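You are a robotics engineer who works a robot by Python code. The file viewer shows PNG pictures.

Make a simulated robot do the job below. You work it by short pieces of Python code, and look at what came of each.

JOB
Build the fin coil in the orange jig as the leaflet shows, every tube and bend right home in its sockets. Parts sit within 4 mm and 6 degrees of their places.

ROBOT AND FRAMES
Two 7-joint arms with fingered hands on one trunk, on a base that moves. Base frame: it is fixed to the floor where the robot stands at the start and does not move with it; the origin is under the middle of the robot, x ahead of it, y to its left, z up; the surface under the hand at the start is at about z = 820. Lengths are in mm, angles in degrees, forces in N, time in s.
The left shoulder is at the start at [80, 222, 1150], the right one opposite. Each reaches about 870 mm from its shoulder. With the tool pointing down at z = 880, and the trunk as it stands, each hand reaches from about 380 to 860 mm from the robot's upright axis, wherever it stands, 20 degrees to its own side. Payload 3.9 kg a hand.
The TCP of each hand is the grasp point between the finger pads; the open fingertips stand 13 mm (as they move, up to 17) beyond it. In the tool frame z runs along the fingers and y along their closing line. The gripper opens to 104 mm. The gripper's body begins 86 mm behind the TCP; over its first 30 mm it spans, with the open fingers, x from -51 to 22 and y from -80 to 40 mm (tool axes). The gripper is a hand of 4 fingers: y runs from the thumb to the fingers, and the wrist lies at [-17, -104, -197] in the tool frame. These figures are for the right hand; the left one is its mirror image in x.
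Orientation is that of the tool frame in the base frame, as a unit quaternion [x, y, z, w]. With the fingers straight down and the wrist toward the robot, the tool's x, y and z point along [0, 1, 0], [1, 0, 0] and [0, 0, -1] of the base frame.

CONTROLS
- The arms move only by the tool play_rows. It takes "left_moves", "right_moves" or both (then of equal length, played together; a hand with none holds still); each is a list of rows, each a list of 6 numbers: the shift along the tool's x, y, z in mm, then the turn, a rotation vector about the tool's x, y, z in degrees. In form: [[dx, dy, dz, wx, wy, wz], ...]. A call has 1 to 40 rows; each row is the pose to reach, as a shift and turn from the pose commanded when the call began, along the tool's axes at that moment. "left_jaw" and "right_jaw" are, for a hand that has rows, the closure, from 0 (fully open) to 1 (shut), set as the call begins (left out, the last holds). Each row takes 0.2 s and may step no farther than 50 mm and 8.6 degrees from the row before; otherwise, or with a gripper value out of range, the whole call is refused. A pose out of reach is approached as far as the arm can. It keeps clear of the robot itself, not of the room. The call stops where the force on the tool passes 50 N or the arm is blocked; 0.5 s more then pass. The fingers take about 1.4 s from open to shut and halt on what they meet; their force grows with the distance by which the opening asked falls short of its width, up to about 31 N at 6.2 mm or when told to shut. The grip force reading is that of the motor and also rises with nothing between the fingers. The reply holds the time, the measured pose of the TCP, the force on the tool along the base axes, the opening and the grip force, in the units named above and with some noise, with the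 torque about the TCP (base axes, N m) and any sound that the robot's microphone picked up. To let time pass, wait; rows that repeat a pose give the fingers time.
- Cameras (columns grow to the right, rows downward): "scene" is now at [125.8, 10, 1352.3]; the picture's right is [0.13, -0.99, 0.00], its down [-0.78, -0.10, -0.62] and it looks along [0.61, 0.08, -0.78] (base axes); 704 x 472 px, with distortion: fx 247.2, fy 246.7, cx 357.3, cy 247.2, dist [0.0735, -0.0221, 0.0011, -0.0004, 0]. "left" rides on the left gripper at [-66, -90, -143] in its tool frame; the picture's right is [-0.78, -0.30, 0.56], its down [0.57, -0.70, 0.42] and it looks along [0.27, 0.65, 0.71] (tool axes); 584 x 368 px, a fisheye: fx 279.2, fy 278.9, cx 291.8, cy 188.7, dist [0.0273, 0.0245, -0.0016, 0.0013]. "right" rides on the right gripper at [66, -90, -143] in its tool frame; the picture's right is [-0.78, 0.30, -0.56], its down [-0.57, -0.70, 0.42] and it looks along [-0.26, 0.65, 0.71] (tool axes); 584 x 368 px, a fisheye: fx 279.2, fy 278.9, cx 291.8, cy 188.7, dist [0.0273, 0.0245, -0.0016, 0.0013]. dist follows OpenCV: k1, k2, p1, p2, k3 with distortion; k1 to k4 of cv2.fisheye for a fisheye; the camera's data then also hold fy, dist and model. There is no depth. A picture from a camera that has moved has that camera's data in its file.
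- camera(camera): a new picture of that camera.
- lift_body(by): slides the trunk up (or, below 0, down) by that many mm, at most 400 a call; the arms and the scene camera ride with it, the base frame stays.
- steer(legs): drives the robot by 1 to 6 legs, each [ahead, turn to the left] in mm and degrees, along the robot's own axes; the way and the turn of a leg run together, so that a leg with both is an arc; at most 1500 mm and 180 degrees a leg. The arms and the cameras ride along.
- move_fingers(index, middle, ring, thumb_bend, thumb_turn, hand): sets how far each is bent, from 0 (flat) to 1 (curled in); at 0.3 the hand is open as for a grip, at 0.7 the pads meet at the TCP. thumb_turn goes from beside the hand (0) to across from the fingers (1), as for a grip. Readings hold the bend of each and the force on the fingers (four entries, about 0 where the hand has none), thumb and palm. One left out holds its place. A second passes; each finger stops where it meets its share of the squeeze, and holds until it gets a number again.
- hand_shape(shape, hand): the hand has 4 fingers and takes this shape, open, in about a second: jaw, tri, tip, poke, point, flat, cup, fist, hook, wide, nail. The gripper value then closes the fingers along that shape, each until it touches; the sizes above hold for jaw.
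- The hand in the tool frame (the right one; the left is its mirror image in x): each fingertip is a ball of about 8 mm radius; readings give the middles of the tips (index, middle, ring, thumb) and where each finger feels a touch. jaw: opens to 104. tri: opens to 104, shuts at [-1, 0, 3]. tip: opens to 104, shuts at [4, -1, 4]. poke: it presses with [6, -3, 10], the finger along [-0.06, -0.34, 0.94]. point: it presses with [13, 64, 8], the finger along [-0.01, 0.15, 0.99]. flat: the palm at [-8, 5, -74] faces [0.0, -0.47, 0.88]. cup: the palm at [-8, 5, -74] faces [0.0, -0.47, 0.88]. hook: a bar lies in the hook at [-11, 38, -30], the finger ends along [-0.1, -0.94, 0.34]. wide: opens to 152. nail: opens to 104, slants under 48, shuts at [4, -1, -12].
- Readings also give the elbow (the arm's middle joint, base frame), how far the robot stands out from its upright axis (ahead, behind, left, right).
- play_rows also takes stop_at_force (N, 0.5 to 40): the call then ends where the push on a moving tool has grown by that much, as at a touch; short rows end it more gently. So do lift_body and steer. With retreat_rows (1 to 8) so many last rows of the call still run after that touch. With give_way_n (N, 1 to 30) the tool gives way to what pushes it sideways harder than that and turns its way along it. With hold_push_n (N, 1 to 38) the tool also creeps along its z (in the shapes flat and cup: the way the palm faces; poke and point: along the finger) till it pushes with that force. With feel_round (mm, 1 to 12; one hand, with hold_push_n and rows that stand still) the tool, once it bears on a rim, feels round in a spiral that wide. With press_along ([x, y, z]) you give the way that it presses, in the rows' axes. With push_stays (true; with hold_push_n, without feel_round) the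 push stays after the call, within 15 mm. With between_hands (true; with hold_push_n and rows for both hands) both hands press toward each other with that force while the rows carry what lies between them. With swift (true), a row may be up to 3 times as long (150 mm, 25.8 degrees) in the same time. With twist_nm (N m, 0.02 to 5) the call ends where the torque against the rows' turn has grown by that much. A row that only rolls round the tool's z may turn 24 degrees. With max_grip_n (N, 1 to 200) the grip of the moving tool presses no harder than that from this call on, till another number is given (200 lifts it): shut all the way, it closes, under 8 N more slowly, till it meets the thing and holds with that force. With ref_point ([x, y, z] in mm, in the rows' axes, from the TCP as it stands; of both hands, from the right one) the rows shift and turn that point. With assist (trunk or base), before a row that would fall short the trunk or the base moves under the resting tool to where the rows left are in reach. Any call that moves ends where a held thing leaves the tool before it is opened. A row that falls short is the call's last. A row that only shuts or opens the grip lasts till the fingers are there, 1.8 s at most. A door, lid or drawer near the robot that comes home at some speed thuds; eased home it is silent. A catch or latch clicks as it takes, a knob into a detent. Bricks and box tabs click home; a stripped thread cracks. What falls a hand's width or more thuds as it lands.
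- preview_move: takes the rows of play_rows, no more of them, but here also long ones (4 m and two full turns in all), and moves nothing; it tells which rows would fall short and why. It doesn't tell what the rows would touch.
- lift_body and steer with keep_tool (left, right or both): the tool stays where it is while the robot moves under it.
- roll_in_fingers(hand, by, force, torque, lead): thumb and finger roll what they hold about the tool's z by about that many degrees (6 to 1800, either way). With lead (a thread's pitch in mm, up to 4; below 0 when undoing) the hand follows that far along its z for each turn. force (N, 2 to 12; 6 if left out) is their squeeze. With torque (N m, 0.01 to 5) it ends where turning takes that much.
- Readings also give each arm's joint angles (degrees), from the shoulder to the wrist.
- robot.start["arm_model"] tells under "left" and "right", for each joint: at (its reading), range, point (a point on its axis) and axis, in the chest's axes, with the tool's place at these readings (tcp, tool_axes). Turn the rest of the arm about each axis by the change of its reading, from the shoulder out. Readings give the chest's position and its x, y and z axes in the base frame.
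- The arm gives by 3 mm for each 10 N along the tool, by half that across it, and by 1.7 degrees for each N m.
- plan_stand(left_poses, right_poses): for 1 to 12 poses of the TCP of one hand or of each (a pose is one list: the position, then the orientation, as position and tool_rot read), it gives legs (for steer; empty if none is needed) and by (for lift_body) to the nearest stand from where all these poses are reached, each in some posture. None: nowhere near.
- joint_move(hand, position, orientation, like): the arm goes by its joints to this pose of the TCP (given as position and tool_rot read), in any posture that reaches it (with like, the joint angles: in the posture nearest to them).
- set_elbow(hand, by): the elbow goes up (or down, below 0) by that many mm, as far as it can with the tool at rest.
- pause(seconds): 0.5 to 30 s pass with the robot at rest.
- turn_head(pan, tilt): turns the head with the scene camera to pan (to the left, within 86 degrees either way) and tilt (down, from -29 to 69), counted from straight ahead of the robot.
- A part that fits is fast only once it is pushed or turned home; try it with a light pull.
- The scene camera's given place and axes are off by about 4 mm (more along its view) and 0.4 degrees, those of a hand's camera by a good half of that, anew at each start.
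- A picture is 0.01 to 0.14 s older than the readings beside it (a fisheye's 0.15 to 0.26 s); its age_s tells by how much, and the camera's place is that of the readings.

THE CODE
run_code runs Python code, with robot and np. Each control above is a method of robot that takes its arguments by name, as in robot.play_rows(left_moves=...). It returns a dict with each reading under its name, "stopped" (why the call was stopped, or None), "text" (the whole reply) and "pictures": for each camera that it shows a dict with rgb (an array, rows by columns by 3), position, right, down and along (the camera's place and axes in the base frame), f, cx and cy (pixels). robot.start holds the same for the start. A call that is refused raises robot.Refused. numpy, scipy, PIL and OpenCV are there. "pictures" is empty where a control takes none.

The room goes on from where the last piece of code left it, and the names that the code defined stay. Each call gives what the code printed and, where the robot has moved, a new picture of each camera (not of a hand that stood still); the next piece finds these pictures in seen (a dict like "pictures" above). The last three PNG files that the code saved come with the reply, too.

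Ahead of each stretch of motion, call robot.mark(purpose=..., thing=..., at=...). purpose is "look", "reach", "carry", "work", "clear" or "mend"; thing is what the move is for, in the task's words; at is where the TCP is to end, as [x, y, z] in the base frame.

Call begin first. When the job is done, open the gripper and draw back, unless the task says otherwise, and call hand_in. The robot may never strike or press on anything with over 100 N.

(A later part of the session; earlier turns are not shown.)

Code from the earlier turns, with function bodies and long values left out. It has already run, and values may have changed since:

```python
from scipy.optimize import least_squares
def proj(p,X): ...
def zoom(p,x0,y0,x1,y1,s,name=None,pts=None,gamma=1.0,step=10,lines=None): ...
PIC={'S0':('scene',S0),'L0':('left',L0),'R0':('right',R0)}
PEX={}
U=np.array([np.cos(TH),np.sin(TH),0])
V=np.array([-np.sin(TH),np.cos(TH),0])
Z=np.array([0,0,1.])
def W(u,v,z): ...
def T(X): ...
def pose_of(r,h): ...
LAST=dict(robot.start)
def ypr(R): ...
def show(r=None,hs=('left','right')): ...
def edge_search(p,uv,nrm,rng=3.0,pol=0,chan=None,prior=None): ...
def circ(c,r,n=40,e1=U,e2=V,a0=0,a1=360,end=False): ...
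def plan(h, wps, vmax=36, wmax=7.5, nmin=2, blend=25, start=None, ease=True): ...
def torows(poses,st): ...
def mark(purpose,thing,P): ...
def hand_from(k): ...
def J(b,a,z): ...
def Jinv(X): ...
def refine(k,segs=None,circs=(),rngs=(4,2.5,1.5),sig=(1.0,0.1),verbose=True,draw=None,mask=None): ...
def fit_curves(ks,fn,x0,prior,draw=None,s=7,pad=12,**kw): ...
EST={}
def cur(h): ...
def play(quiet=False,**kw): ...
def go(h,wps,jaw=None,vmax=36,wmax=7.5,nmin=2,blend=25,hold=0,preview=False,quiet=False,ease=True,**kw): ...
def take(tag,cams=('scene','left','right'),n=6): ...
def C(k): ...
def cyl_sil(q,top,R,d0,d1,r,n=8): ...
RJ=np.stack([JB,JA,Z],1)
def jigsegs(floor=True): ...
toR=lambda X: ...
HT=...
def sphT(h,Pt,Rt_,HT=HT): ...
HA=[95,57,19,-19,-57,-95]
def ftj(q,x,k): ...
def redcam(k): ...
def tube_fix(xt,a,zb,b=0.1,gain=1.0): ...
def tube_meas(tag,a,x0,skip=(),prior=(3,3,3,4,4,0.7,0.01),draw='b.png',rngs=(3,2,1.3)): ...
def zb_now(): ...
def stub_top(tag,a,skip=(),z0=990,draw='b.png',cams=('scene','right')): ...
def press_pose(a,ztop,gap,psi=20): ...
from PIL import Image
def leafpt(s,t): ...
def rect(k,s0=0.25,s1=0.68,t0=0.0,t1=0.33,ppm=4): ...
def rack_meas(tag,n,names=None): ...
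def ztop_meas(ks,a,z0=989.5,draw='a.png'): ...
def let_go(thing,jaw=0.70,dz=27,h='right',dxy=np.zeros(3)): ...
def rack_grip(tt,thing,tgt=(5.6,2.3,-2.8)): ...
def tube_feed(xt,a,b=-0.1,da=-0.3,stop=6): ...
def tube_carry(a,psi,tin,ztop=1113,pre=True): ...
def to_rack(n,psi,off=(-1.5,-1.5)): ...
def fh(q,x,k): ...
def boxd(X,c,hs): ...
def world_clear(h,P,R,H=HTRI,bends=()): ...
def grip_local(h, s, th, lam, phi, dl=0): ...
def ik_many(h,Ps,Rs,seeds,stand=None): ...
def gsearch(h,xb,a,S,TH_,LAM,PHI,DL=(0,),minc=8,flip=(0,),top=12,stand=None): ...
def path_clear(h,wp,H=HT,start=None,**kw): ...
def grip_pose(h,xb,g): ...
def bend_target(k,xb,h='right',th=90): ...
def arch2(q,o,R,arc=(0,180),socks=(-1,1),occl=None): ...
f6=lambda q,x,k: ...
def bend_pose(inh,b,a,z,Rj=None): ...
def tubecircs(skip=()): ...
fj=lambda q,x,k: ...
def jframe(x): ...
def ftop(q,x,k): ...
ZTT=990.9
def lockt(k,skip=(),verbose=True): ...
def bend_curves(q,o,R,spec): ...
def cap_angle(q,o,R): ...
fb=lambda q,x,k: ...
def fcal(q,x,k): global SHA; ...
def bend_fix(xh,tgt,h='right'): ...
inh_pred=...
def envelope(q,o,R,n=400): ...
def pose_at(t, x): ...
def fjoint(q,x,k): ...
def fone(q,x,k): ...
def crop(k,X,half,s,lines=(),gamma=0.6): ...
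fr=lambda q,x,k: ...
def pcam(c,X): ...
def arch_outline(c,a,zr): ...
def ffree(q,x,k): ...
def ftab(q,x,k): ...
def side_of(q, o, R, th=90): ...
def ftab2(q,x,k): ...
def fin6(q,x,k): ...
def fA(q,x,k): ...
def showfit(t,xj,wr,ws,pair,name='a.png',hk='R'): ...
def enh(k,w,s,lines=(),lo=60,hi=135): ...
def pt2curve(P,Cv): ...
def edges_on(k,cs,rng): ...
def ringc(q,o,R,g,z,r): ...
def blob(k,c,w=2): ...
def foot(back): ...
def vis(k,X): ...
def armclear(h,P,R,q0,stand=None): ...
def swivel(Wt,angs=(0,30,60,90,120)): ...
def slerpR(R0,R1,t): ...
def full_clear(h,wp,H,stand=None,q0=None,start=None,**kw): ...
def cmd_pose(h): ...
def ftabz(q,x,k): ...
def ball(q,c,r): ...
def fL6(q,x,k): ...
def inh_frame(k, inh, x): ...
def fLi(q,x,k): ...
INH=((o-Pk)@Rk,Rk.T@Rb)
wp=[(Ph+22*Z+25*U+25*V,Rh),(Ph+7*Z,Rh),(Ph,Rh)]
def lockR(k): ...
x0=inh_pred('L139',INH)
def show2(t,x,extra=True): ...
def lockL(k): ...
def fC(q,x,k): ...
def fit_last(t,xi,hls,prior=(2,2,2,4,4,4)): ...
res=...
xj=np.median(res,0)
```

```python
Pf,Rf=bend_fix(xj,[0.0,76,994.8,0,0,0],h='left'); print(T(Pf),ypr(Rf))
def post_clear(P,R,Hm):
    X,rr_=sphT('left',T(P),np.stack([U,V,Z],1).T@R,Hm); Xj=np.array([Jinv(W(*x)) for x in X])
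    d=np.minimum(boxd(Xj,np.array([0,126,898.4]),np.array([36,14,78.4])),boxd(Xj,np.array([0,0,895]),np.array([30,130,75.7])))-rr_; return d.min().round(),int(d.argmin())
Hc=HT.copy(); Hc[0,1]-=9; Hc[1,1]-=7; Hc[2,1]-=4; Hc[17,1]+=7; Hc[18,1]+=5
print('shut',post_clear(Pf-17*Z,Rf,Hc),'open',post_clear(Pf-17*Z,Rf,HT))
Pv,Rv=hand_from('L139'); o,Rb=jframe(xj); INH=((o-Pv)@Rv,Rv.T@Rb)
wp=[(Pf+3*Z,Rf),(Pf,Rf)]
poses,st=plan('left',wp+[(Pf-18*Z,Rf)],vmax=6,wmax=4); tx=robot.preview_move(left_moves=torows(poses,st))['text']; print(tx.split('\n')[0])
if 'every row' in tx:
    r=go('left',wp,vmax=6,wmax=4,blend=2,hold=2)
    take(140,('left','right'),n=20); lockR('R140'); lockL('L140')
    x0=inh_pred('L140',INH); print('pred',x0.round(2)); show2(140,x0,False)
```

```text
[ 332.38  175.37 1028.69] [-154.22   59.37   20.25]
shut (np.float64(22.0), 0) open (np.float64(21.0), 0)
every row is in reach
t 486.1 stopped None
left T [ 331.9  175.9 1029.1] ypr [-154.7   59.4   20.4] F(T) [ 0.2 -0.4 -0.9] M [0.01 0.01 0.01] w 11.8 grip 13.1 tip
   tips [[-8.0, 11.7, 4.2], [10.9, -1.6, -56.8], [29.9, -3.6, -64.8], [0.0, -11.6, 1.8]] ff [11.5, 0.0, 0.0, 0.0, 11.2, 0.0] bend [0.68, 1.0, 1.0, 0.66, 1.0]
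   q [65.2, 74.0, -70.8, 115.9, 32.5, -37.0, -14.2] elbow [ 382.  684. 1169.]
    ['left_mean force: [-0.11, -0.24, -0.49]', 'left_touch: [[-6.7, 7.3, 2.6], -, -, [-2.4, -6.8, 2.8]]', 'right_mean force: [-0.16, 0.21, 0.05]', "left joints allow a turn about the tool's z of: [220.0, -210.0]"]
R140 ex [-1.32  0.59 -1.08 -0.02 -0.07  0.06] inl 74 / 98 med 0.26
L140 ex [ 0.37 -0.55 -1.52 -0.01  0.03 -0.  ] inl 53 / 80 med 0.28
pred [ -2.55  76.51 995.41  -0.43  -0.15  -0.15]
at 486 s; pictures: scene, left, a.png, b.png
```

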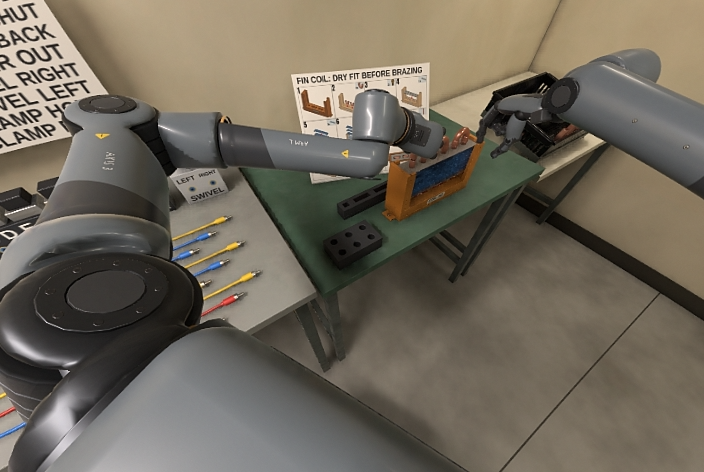

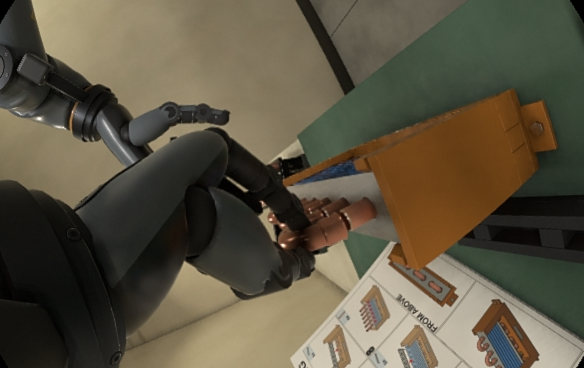

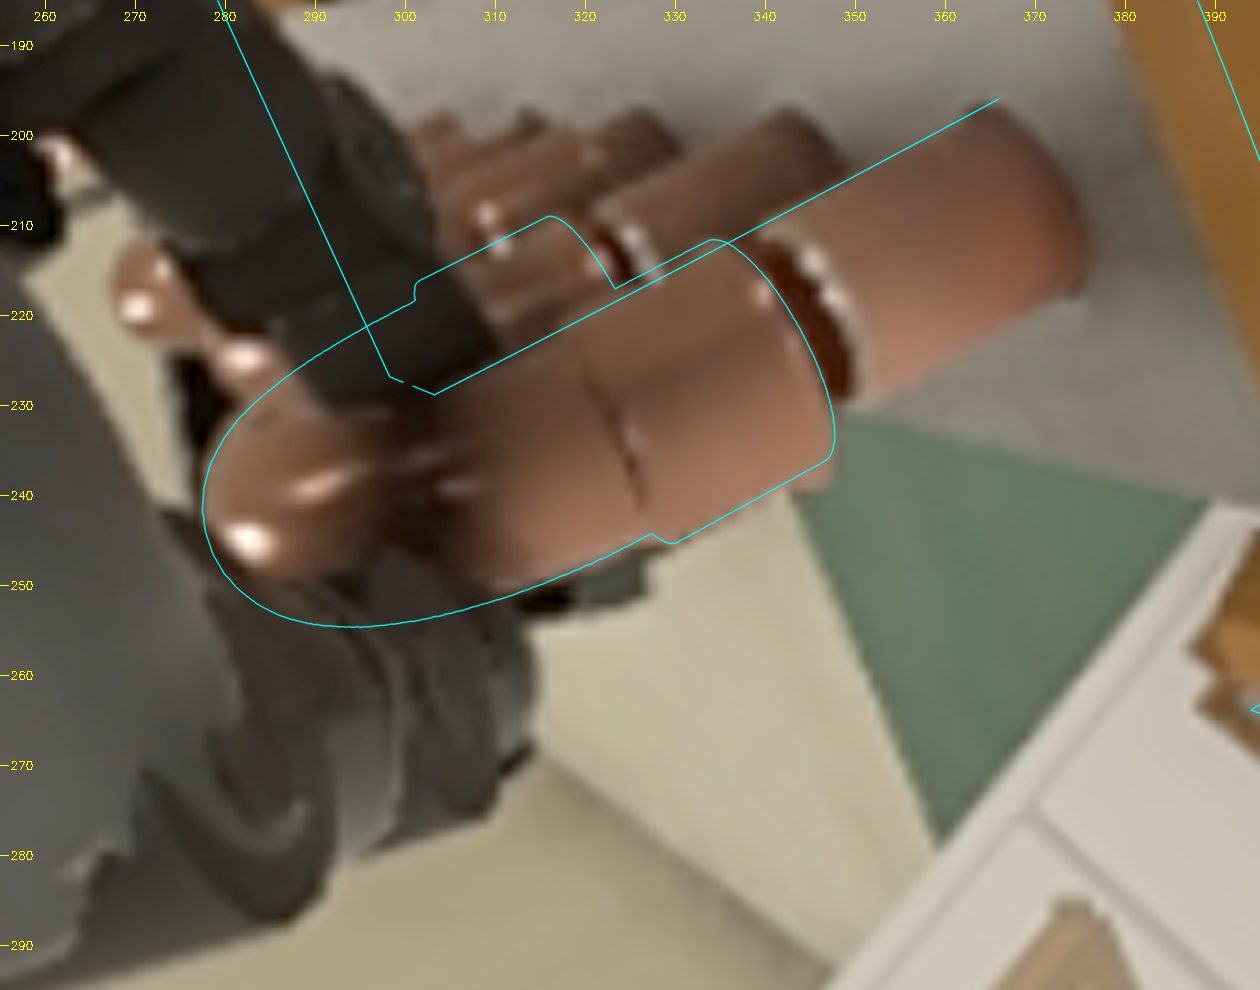

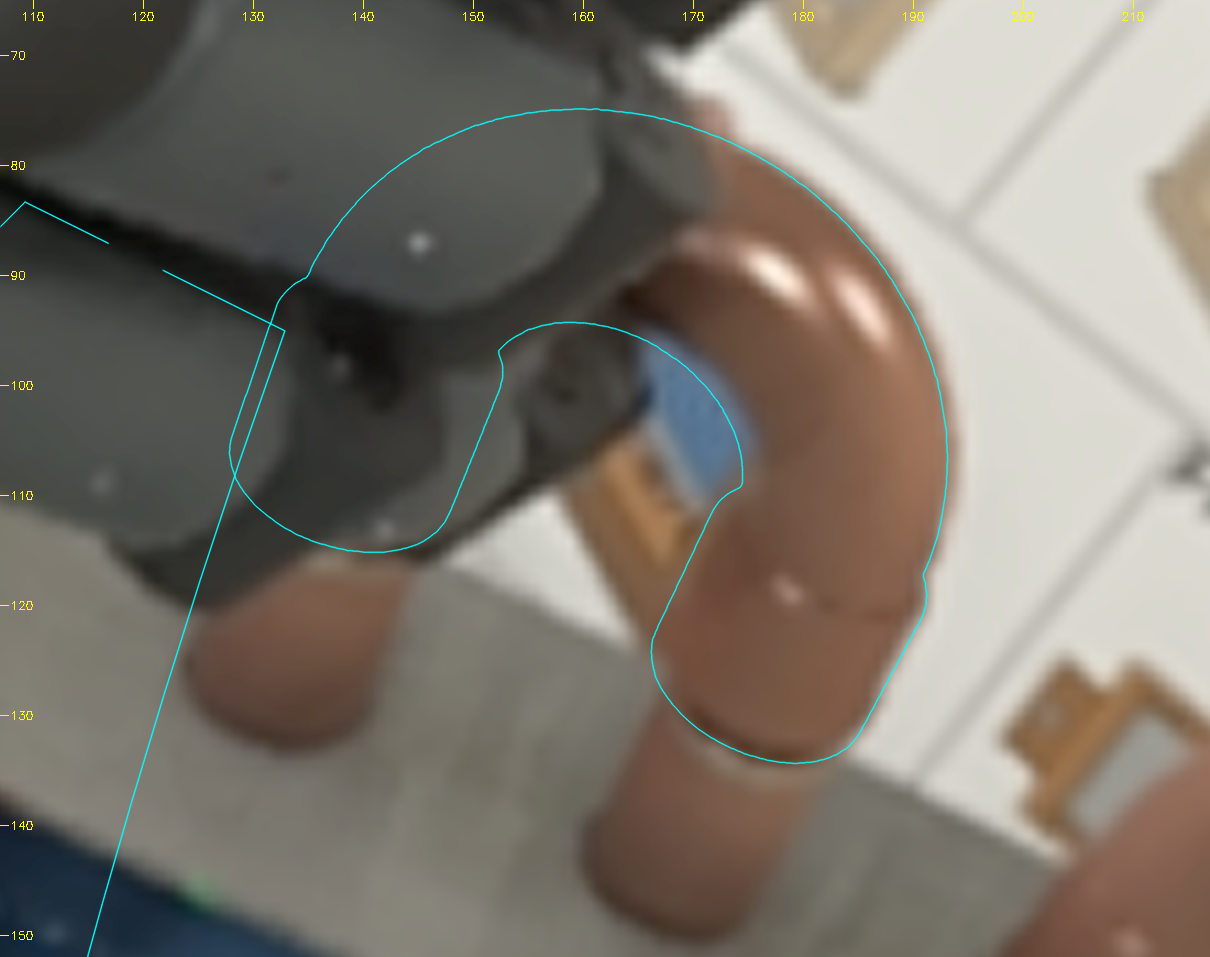

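```python
def lockL2(k,ex0,draw=None):
    PEX[k]=np.array(ex0,float); q=C(k)
    segs=[(J(-36,140,976.7),J(36,140,976.7)),(J(-36,140,975),J(-36,140,900)),(J(-36,140,900),J(-36,140,825)),(J(36,140,975),J(36,140,900)),(J(36,140,900),J(36,140,825)),(J(-36,131,976.7),J(36,131,976.7))]+[s for s in jigsegs(False) if Jinv(s[0])[1]>0 and abs(s[0][2]-s[1][2])<1]
    for a in (95,):
        for c in cyl_sil(q,J(-0.1,a,ZTT),RJ,2,18,7.92,2): segs+= [(c[0],c[1])]*2
    refine(k,segs=segs,rngs=(2.5,1.6,1.1),sig=(2.0,0.1),draw=draw); print('   TCP',Jinv(hand_from(k)[0]).round(2),'reading',Jinv(PIC[k][1]['tcp'][0]).round(2))
e139=PEX['L139'].copy(); print(Jinv(hand_from('L139')[0]).round(2)); lockL2('L139',e139)
lockL2('L140',e139,'a.png')
x0=inh_pred('L140',INH); print('pred',x0.round(2))
```

```text
[   0.88   91.99 1036.66]
L139 ex [ 1.61  1.59 -1.49 -0.04  0.04 -0.02] inl 97 / 120 med 0.18
   TCP [   1.11   92.   1036.61] reading [  -1.04   90.12 1037.06]
L140 ex [ 1.81  1.53 -0.84 -0.06  0.05 -0.03] inl 102 / 134 med 0.27
   TCP [  -0.17   91.44 1028.06] reading [  -2.5    90.17 1028.92]
pred [  0.18  76.17 994.84  -0.36  -0.13  -0.16]
at 486 s; pictures: a.png
```

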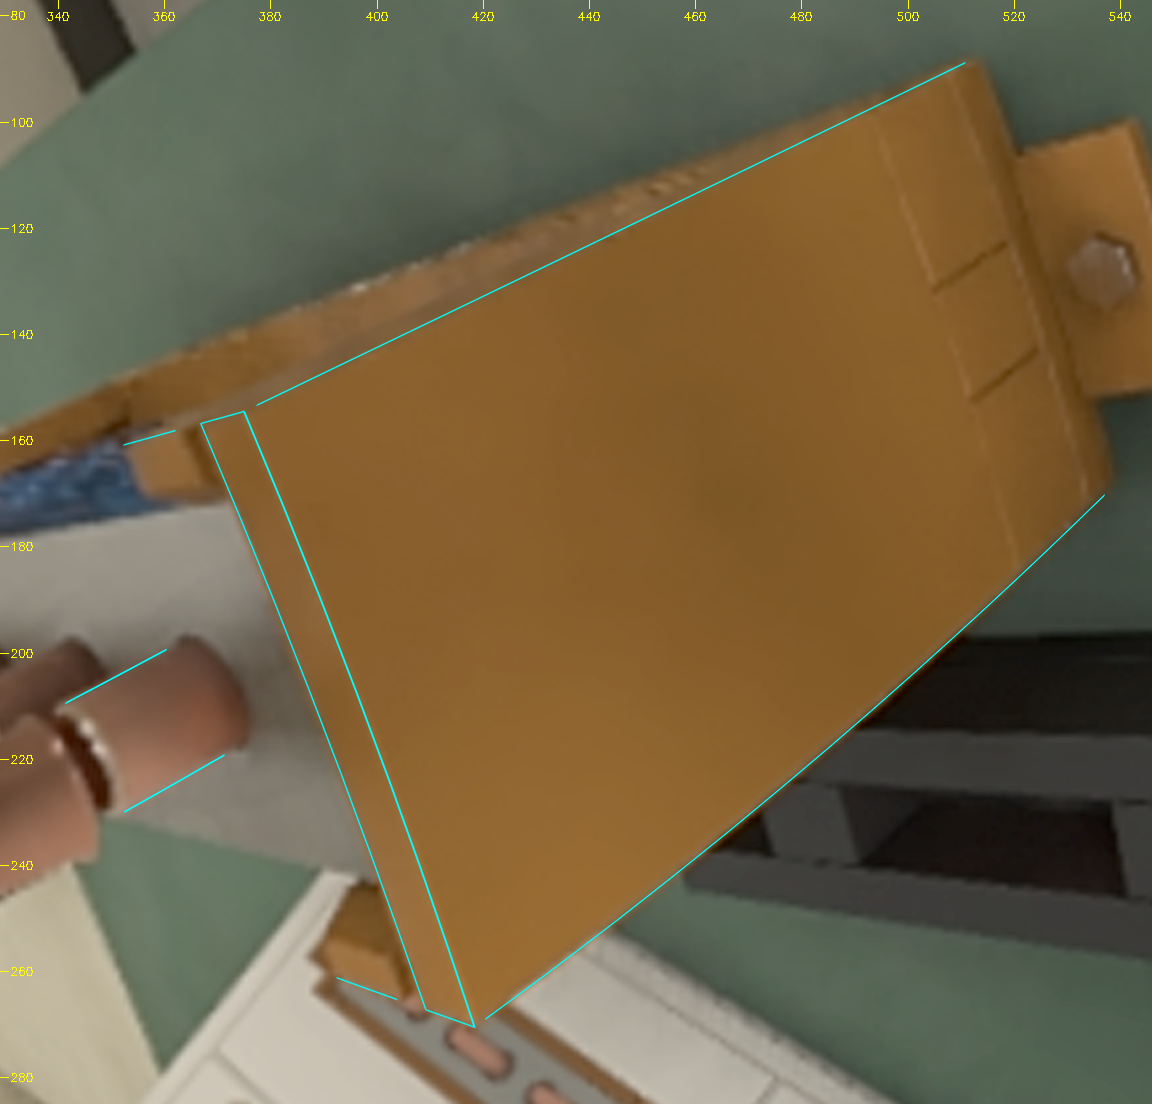

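```python
res=[fit_last(140,x0+np.array(d),((339.8,217.4),(321.3,214.3)),prior=(1.5,1.5,1.5,3,3,3)) for d in ([0]*6,[0.7,-0.3,0,0,-1.5,0],[0.5,0,0,1,-1,-1])]
xj2=np.median(res,0)
xn,sd=fit_curves(['L140','R140'],fC,xj2,[1,1,1,2,2,2],rngs=(1.5,1.1)); print('no highlights',xn.round(2))
show2(140,xj2,True)
```

```text
[  0.69  76.25 994.27  -0.1   -0.86   1.84   2.28   0.81] [0.27 0.16 0.17 0.5  0.87 0.36 0.05 0.28] 13.8 [[339.7, 217.4], [321.4, 214.3]]
[  0.79  76.25 994.34  -0.06  -1.3    1.74   2.29   0.79] [0.28 0.16 0.16 0.5  0.88 0.35 0.04 0.27] 13.4 [[339.7, 217.4], [321.4, 214.3]]
[  0.84  76.28 994.34   0.13  -1.24   1.72   2.29   0.8 ] [0.28 0.16 0.16 0.49 0.88 0.36 0.04 0.25] 12.2 [[339.7, 217.4], [321.4, 214.3]]
no highlights [  0.5   76.17 994.39  -0.72  -1.01   1.68]
at 486 s; pictures: a.png, b.png
```

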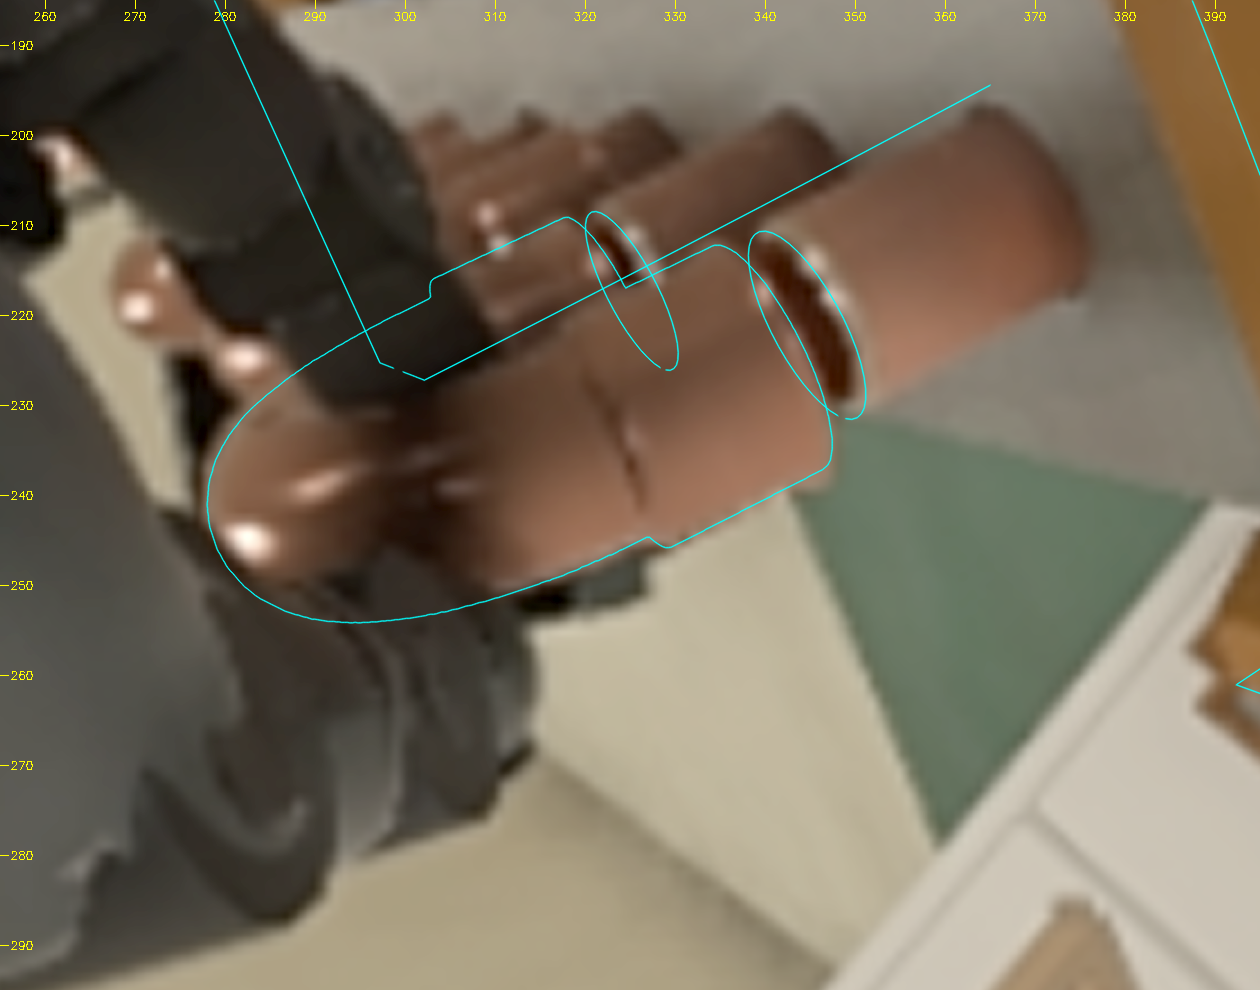

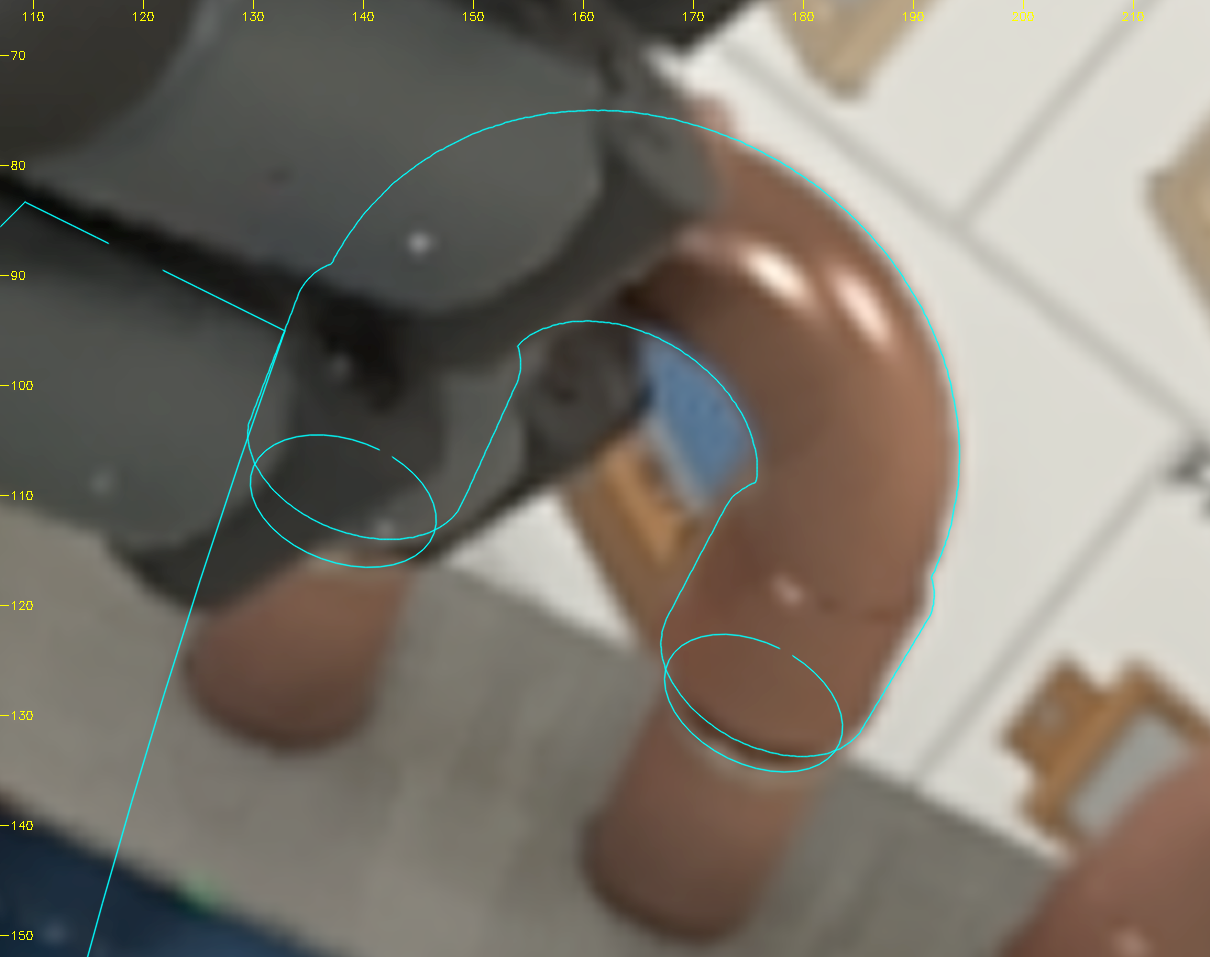

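```python
xh2=np.array([0.85,76.25,994.3,-0.2,-1.1,1.7])
Pf,Rf=bend_fix(xh2,[0.0,76,994.3,0,0,0],h='left')
zs=[993.6,992,990.3,988.3,986,983.5,981.3,979.5,978,976.8,975.8]
rows=torows([(Pf+(z-994.3)*Z,Rf) for z in zs],cur('left')); tx=robot.preview_move(left_moves=rows)['text']; print(tx.split('\n')[0])
Pv,Rv=hand_from('L140'); o,Rb=jframe(xh2); INH=((o-Pv)@Rv,Rv.T@Rb)
if 'every row' in tx:
    mark('carry','third top bend',Pf-16.3*Z)
    r=play(left_moves=rows,stop_at_force=3.5); print('rim z est',994.3+(pose_of(r,'left')[0]-Pf)[2])
    take(141,('left','right'),n=16); lockR('R141'); lockL2('L141',PEX['L140'])
    x0=inh_pred('L141',INH); print('pred',x0.round(2))
    xn,sd=fit_curves(['R141'],fC,[0,76,x0[2],0,0,0],[0.4,0.5,3,1,1.5,3],rngs=(2.5,1.5,1.1)); print(xn.round(2),sd.round(2)); show2(141,xn,False)
```

```text
every row is in reach
t 489.0 stopped stopped in row 11 (left hand): the force on the tool changed by as much as was asked; the commanded pose now lies on the row's line, as far along as the tool got
left T [ 332.4  175.9 1012.4] ypr [-151.1   60.2   16.9] F(T) [-0.1 -1.   1.5] M [ 0.02 -0.03  0.01] w 11.9 grip 12.7 tip
   tips [[-8.2, 11.2, 4.1], [10.9, -1.6, -56.8], [29.9, -3.6, -64.8], [0.7, -12.0, 2.1]] ff [11.3, 0.1, 0.0, 0.0, 11.5, 0.0] bend [0.68, 1.0, 1.0, 0.66, 1.0]
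   q [61.0, 72.8, -69.5, 115.1, 26.5, -35.5, -10.4] elbow [ 382.  689. 1154.]
    ['left_touch: [[-6.9, 7.9, 3.2], -, -, [-1.1, -7.6, 3.7]]', "left joints allow a turn about the tool's z of: [220.0, -180.0]", "stopped in row 11 (left hand): the force on the tool changed by as much as was asked; the commanded pose now lies on the row's line, as far along as the tool got"]
rim z est 978.2224623871801
R141 ex [-1.73  0.34 -0.74 -0.03 -0.05  0.  ] inl 60 / 88 med 0.27
L141 ex [ 2.    0.73 -1.63 -0.03  0.05  0.05] inl 80 / 110 med 0.25
   TCP [  -0.86   91.94 1011.13] reading [  -2.3    89.89 1012.36]
pred [ -0.35  75.89 977.76   0.36   0.03   0.22]
[  0.03  76.04 977.81   0.11  -0.07  -0.35] [0.4  0.33 0.67 0.99 1.43 1.29]
at 489 s; pictures: scene, left, a.png, b.png
```

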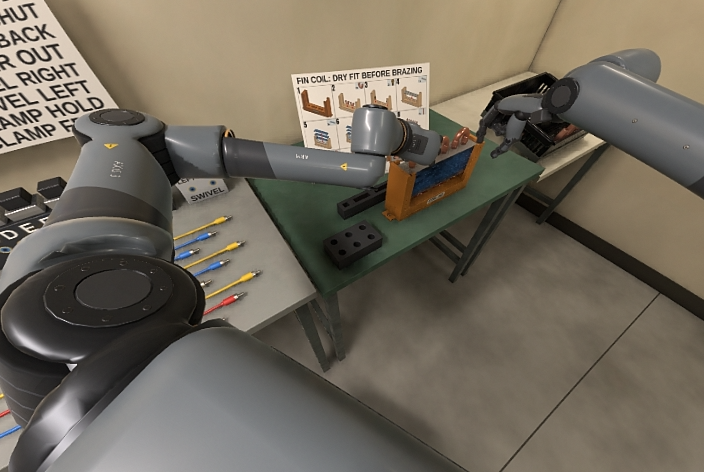

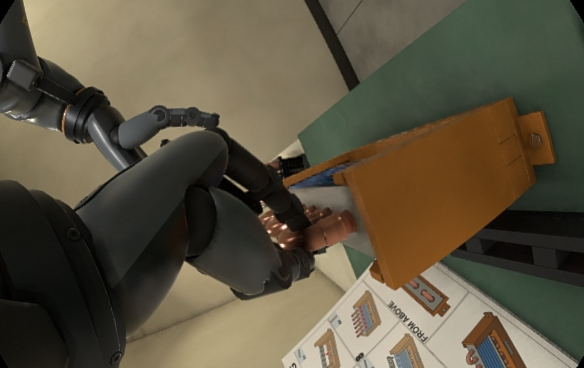

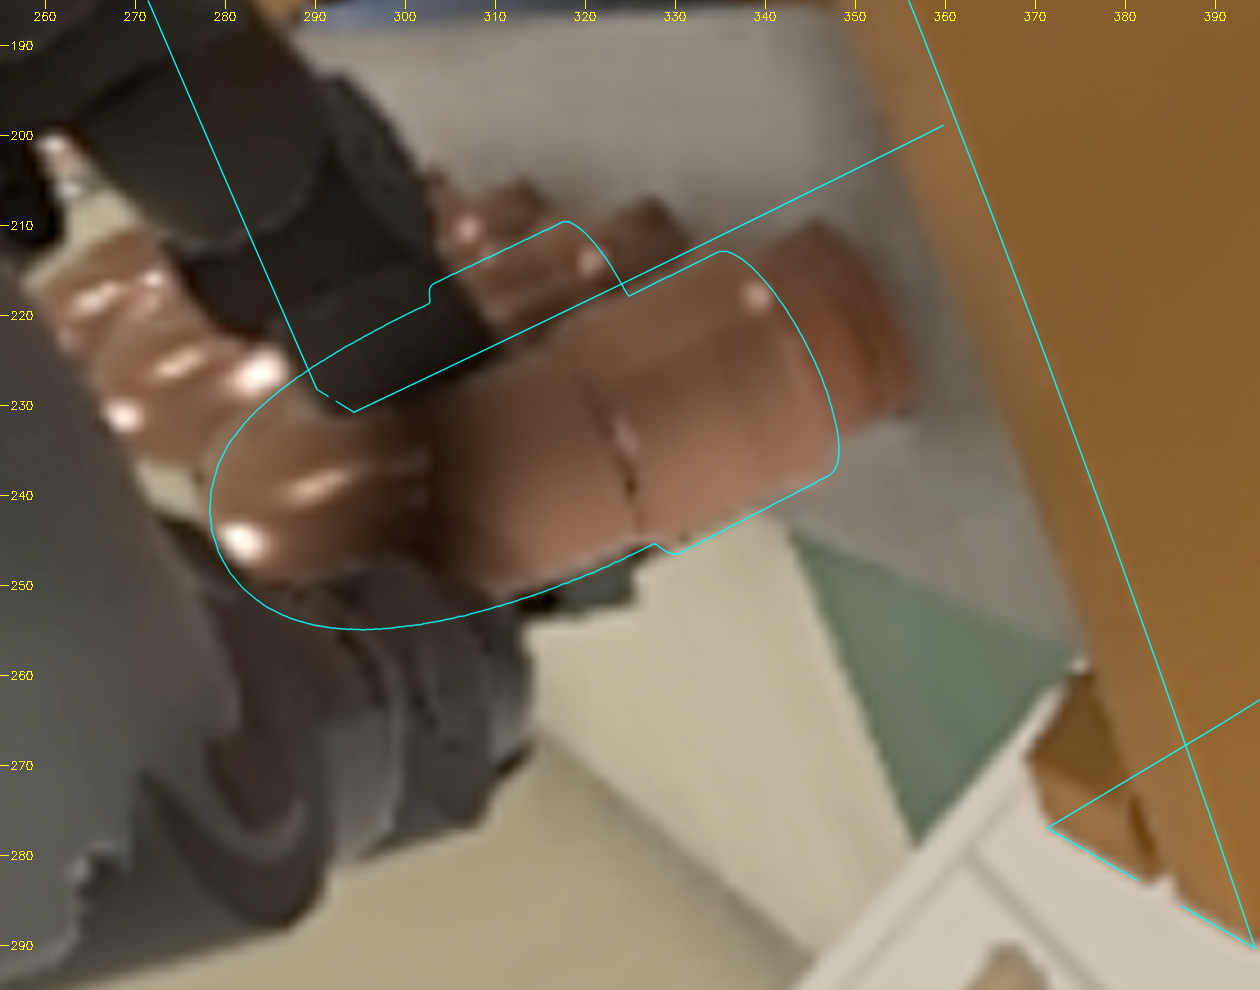

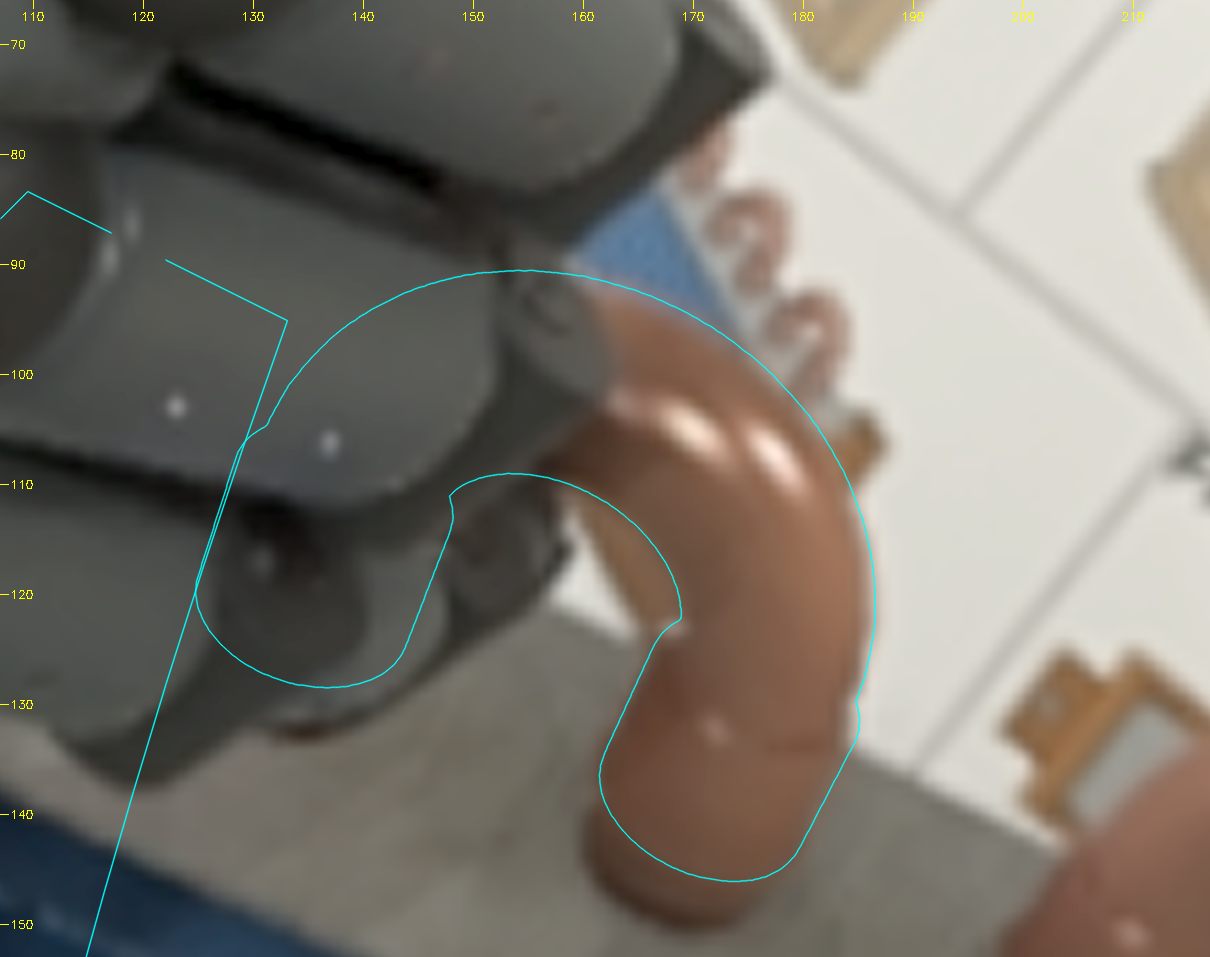

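```python
import inspect
show()
EST.pop('left',None)
P0,R0=cur('left')
print(T(P0),Jinv(P0))
print('tool axes in jig',[ (RJ.T@R0[:,i]).round(2) for i in range(3)])
for t in LAST['left_fingertips']:
    print(np.array(t), Jinv(np.array(t,float)) if abs(t[2])>500 else Jinv(P0+R0@np.array(t,float)).round(1))
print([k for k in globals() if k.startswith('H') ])
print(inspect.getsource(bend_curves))
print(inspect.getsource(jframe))
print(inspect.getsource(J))
take(142)
zoom(PIC['L142'][1],200,130,440,330,5,'a.png',gamma=0.7)
u=proj(C('R142'),J(0,76,1005))[0].astype(int); zoom(PIC['R142'][1],u[0]-90,u[1]-70,u[0]+90,u[1]+70,7,'b.png',gamma=0.7)
Image.fromarray(PIC['S142'][1]['rgb']).save('c.png')
```

```text
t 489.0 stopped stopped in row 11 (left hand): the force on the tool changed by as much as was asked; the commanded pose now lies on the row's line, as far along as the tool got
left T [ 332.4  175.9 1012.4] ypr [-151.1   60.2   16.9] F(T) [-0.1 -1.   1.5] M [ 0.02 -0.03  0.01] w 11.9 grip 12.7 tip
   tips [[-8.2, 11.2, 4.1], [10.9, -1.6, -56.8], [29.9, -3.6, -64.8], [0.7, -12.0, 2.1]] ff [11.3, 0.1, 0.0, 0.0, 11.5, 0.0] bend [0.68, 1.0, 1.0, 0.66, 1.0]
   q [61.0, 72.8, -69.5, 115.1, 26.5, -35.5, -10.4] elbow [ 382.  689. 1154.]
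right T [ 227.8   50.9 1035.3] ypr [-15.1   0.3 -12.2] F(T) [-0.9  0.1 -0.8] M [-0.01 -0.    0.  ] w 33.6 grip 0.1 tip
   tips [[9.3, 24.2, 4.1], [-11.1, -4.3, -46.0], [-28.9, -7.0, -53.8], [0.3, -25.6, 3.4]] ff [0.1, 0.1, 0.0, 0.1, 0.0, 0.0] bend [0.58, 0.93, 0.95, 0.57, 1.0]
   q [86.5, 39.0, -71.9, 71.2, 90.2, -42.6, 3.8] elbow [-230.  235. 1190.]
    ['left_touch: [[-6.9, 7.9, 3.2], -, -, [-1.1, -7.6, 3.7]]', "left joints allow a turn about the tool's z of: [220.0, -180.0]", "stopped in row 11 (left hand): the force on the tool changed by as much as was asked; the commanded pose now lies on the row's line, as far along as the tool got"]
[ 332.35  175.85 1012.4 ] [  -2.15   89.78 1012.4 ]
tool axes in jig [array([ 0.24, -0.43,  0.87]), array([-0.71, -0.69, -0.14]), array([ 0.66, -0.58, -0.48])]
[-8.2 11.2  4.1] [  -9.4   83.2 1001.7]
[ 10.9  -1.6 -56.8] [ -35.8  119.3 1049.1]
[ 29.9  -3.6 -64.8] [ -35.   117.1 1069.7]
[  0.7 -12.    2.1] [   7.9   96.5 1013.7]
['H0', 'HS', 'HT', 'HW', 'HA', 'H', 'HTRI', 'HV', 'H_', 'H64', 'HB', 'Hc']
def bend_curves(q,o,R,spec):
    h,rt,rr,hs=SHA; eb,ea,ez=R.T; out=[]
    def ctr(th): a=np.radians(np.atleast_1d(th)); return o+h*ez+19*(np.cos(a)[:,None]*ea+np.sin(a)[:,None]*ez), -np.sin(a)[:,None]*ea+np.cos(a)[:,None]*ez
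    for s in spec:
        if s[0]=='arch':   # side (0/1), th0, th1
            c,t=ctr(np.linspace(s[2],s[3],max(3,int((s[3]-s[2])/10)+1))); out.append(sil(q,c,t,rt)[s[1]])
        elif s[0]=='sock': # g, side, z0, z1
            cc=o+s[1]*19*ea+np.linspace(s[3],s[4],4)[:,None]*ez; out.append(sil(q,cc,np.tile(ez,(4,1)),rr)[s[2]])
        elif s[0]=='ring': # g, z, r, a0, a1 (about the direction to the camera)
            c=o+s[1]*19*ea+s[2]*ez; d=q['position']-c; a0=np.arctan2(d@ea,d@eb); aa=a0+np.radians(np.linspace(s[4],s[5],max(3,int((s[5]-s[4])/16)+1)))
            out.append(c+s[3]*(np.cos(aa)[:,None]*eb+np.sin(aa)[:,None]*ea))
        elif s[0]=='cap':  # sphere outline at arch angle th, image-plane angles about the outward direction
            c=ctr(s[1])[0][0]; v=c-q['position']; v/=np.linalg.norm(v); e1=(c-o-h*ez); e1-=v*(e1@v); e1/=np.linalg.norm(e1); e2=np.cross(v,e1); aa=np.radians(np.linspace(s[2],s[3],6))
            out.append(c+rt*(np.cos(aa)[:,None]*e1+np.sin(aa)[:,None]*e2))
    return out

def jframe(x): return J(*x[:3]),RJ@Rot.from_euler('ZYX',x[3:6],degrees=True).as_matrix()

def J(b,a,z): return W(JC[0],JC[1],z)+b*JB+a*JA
at 489 s; pictures: a.png, b.png, c.png
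```

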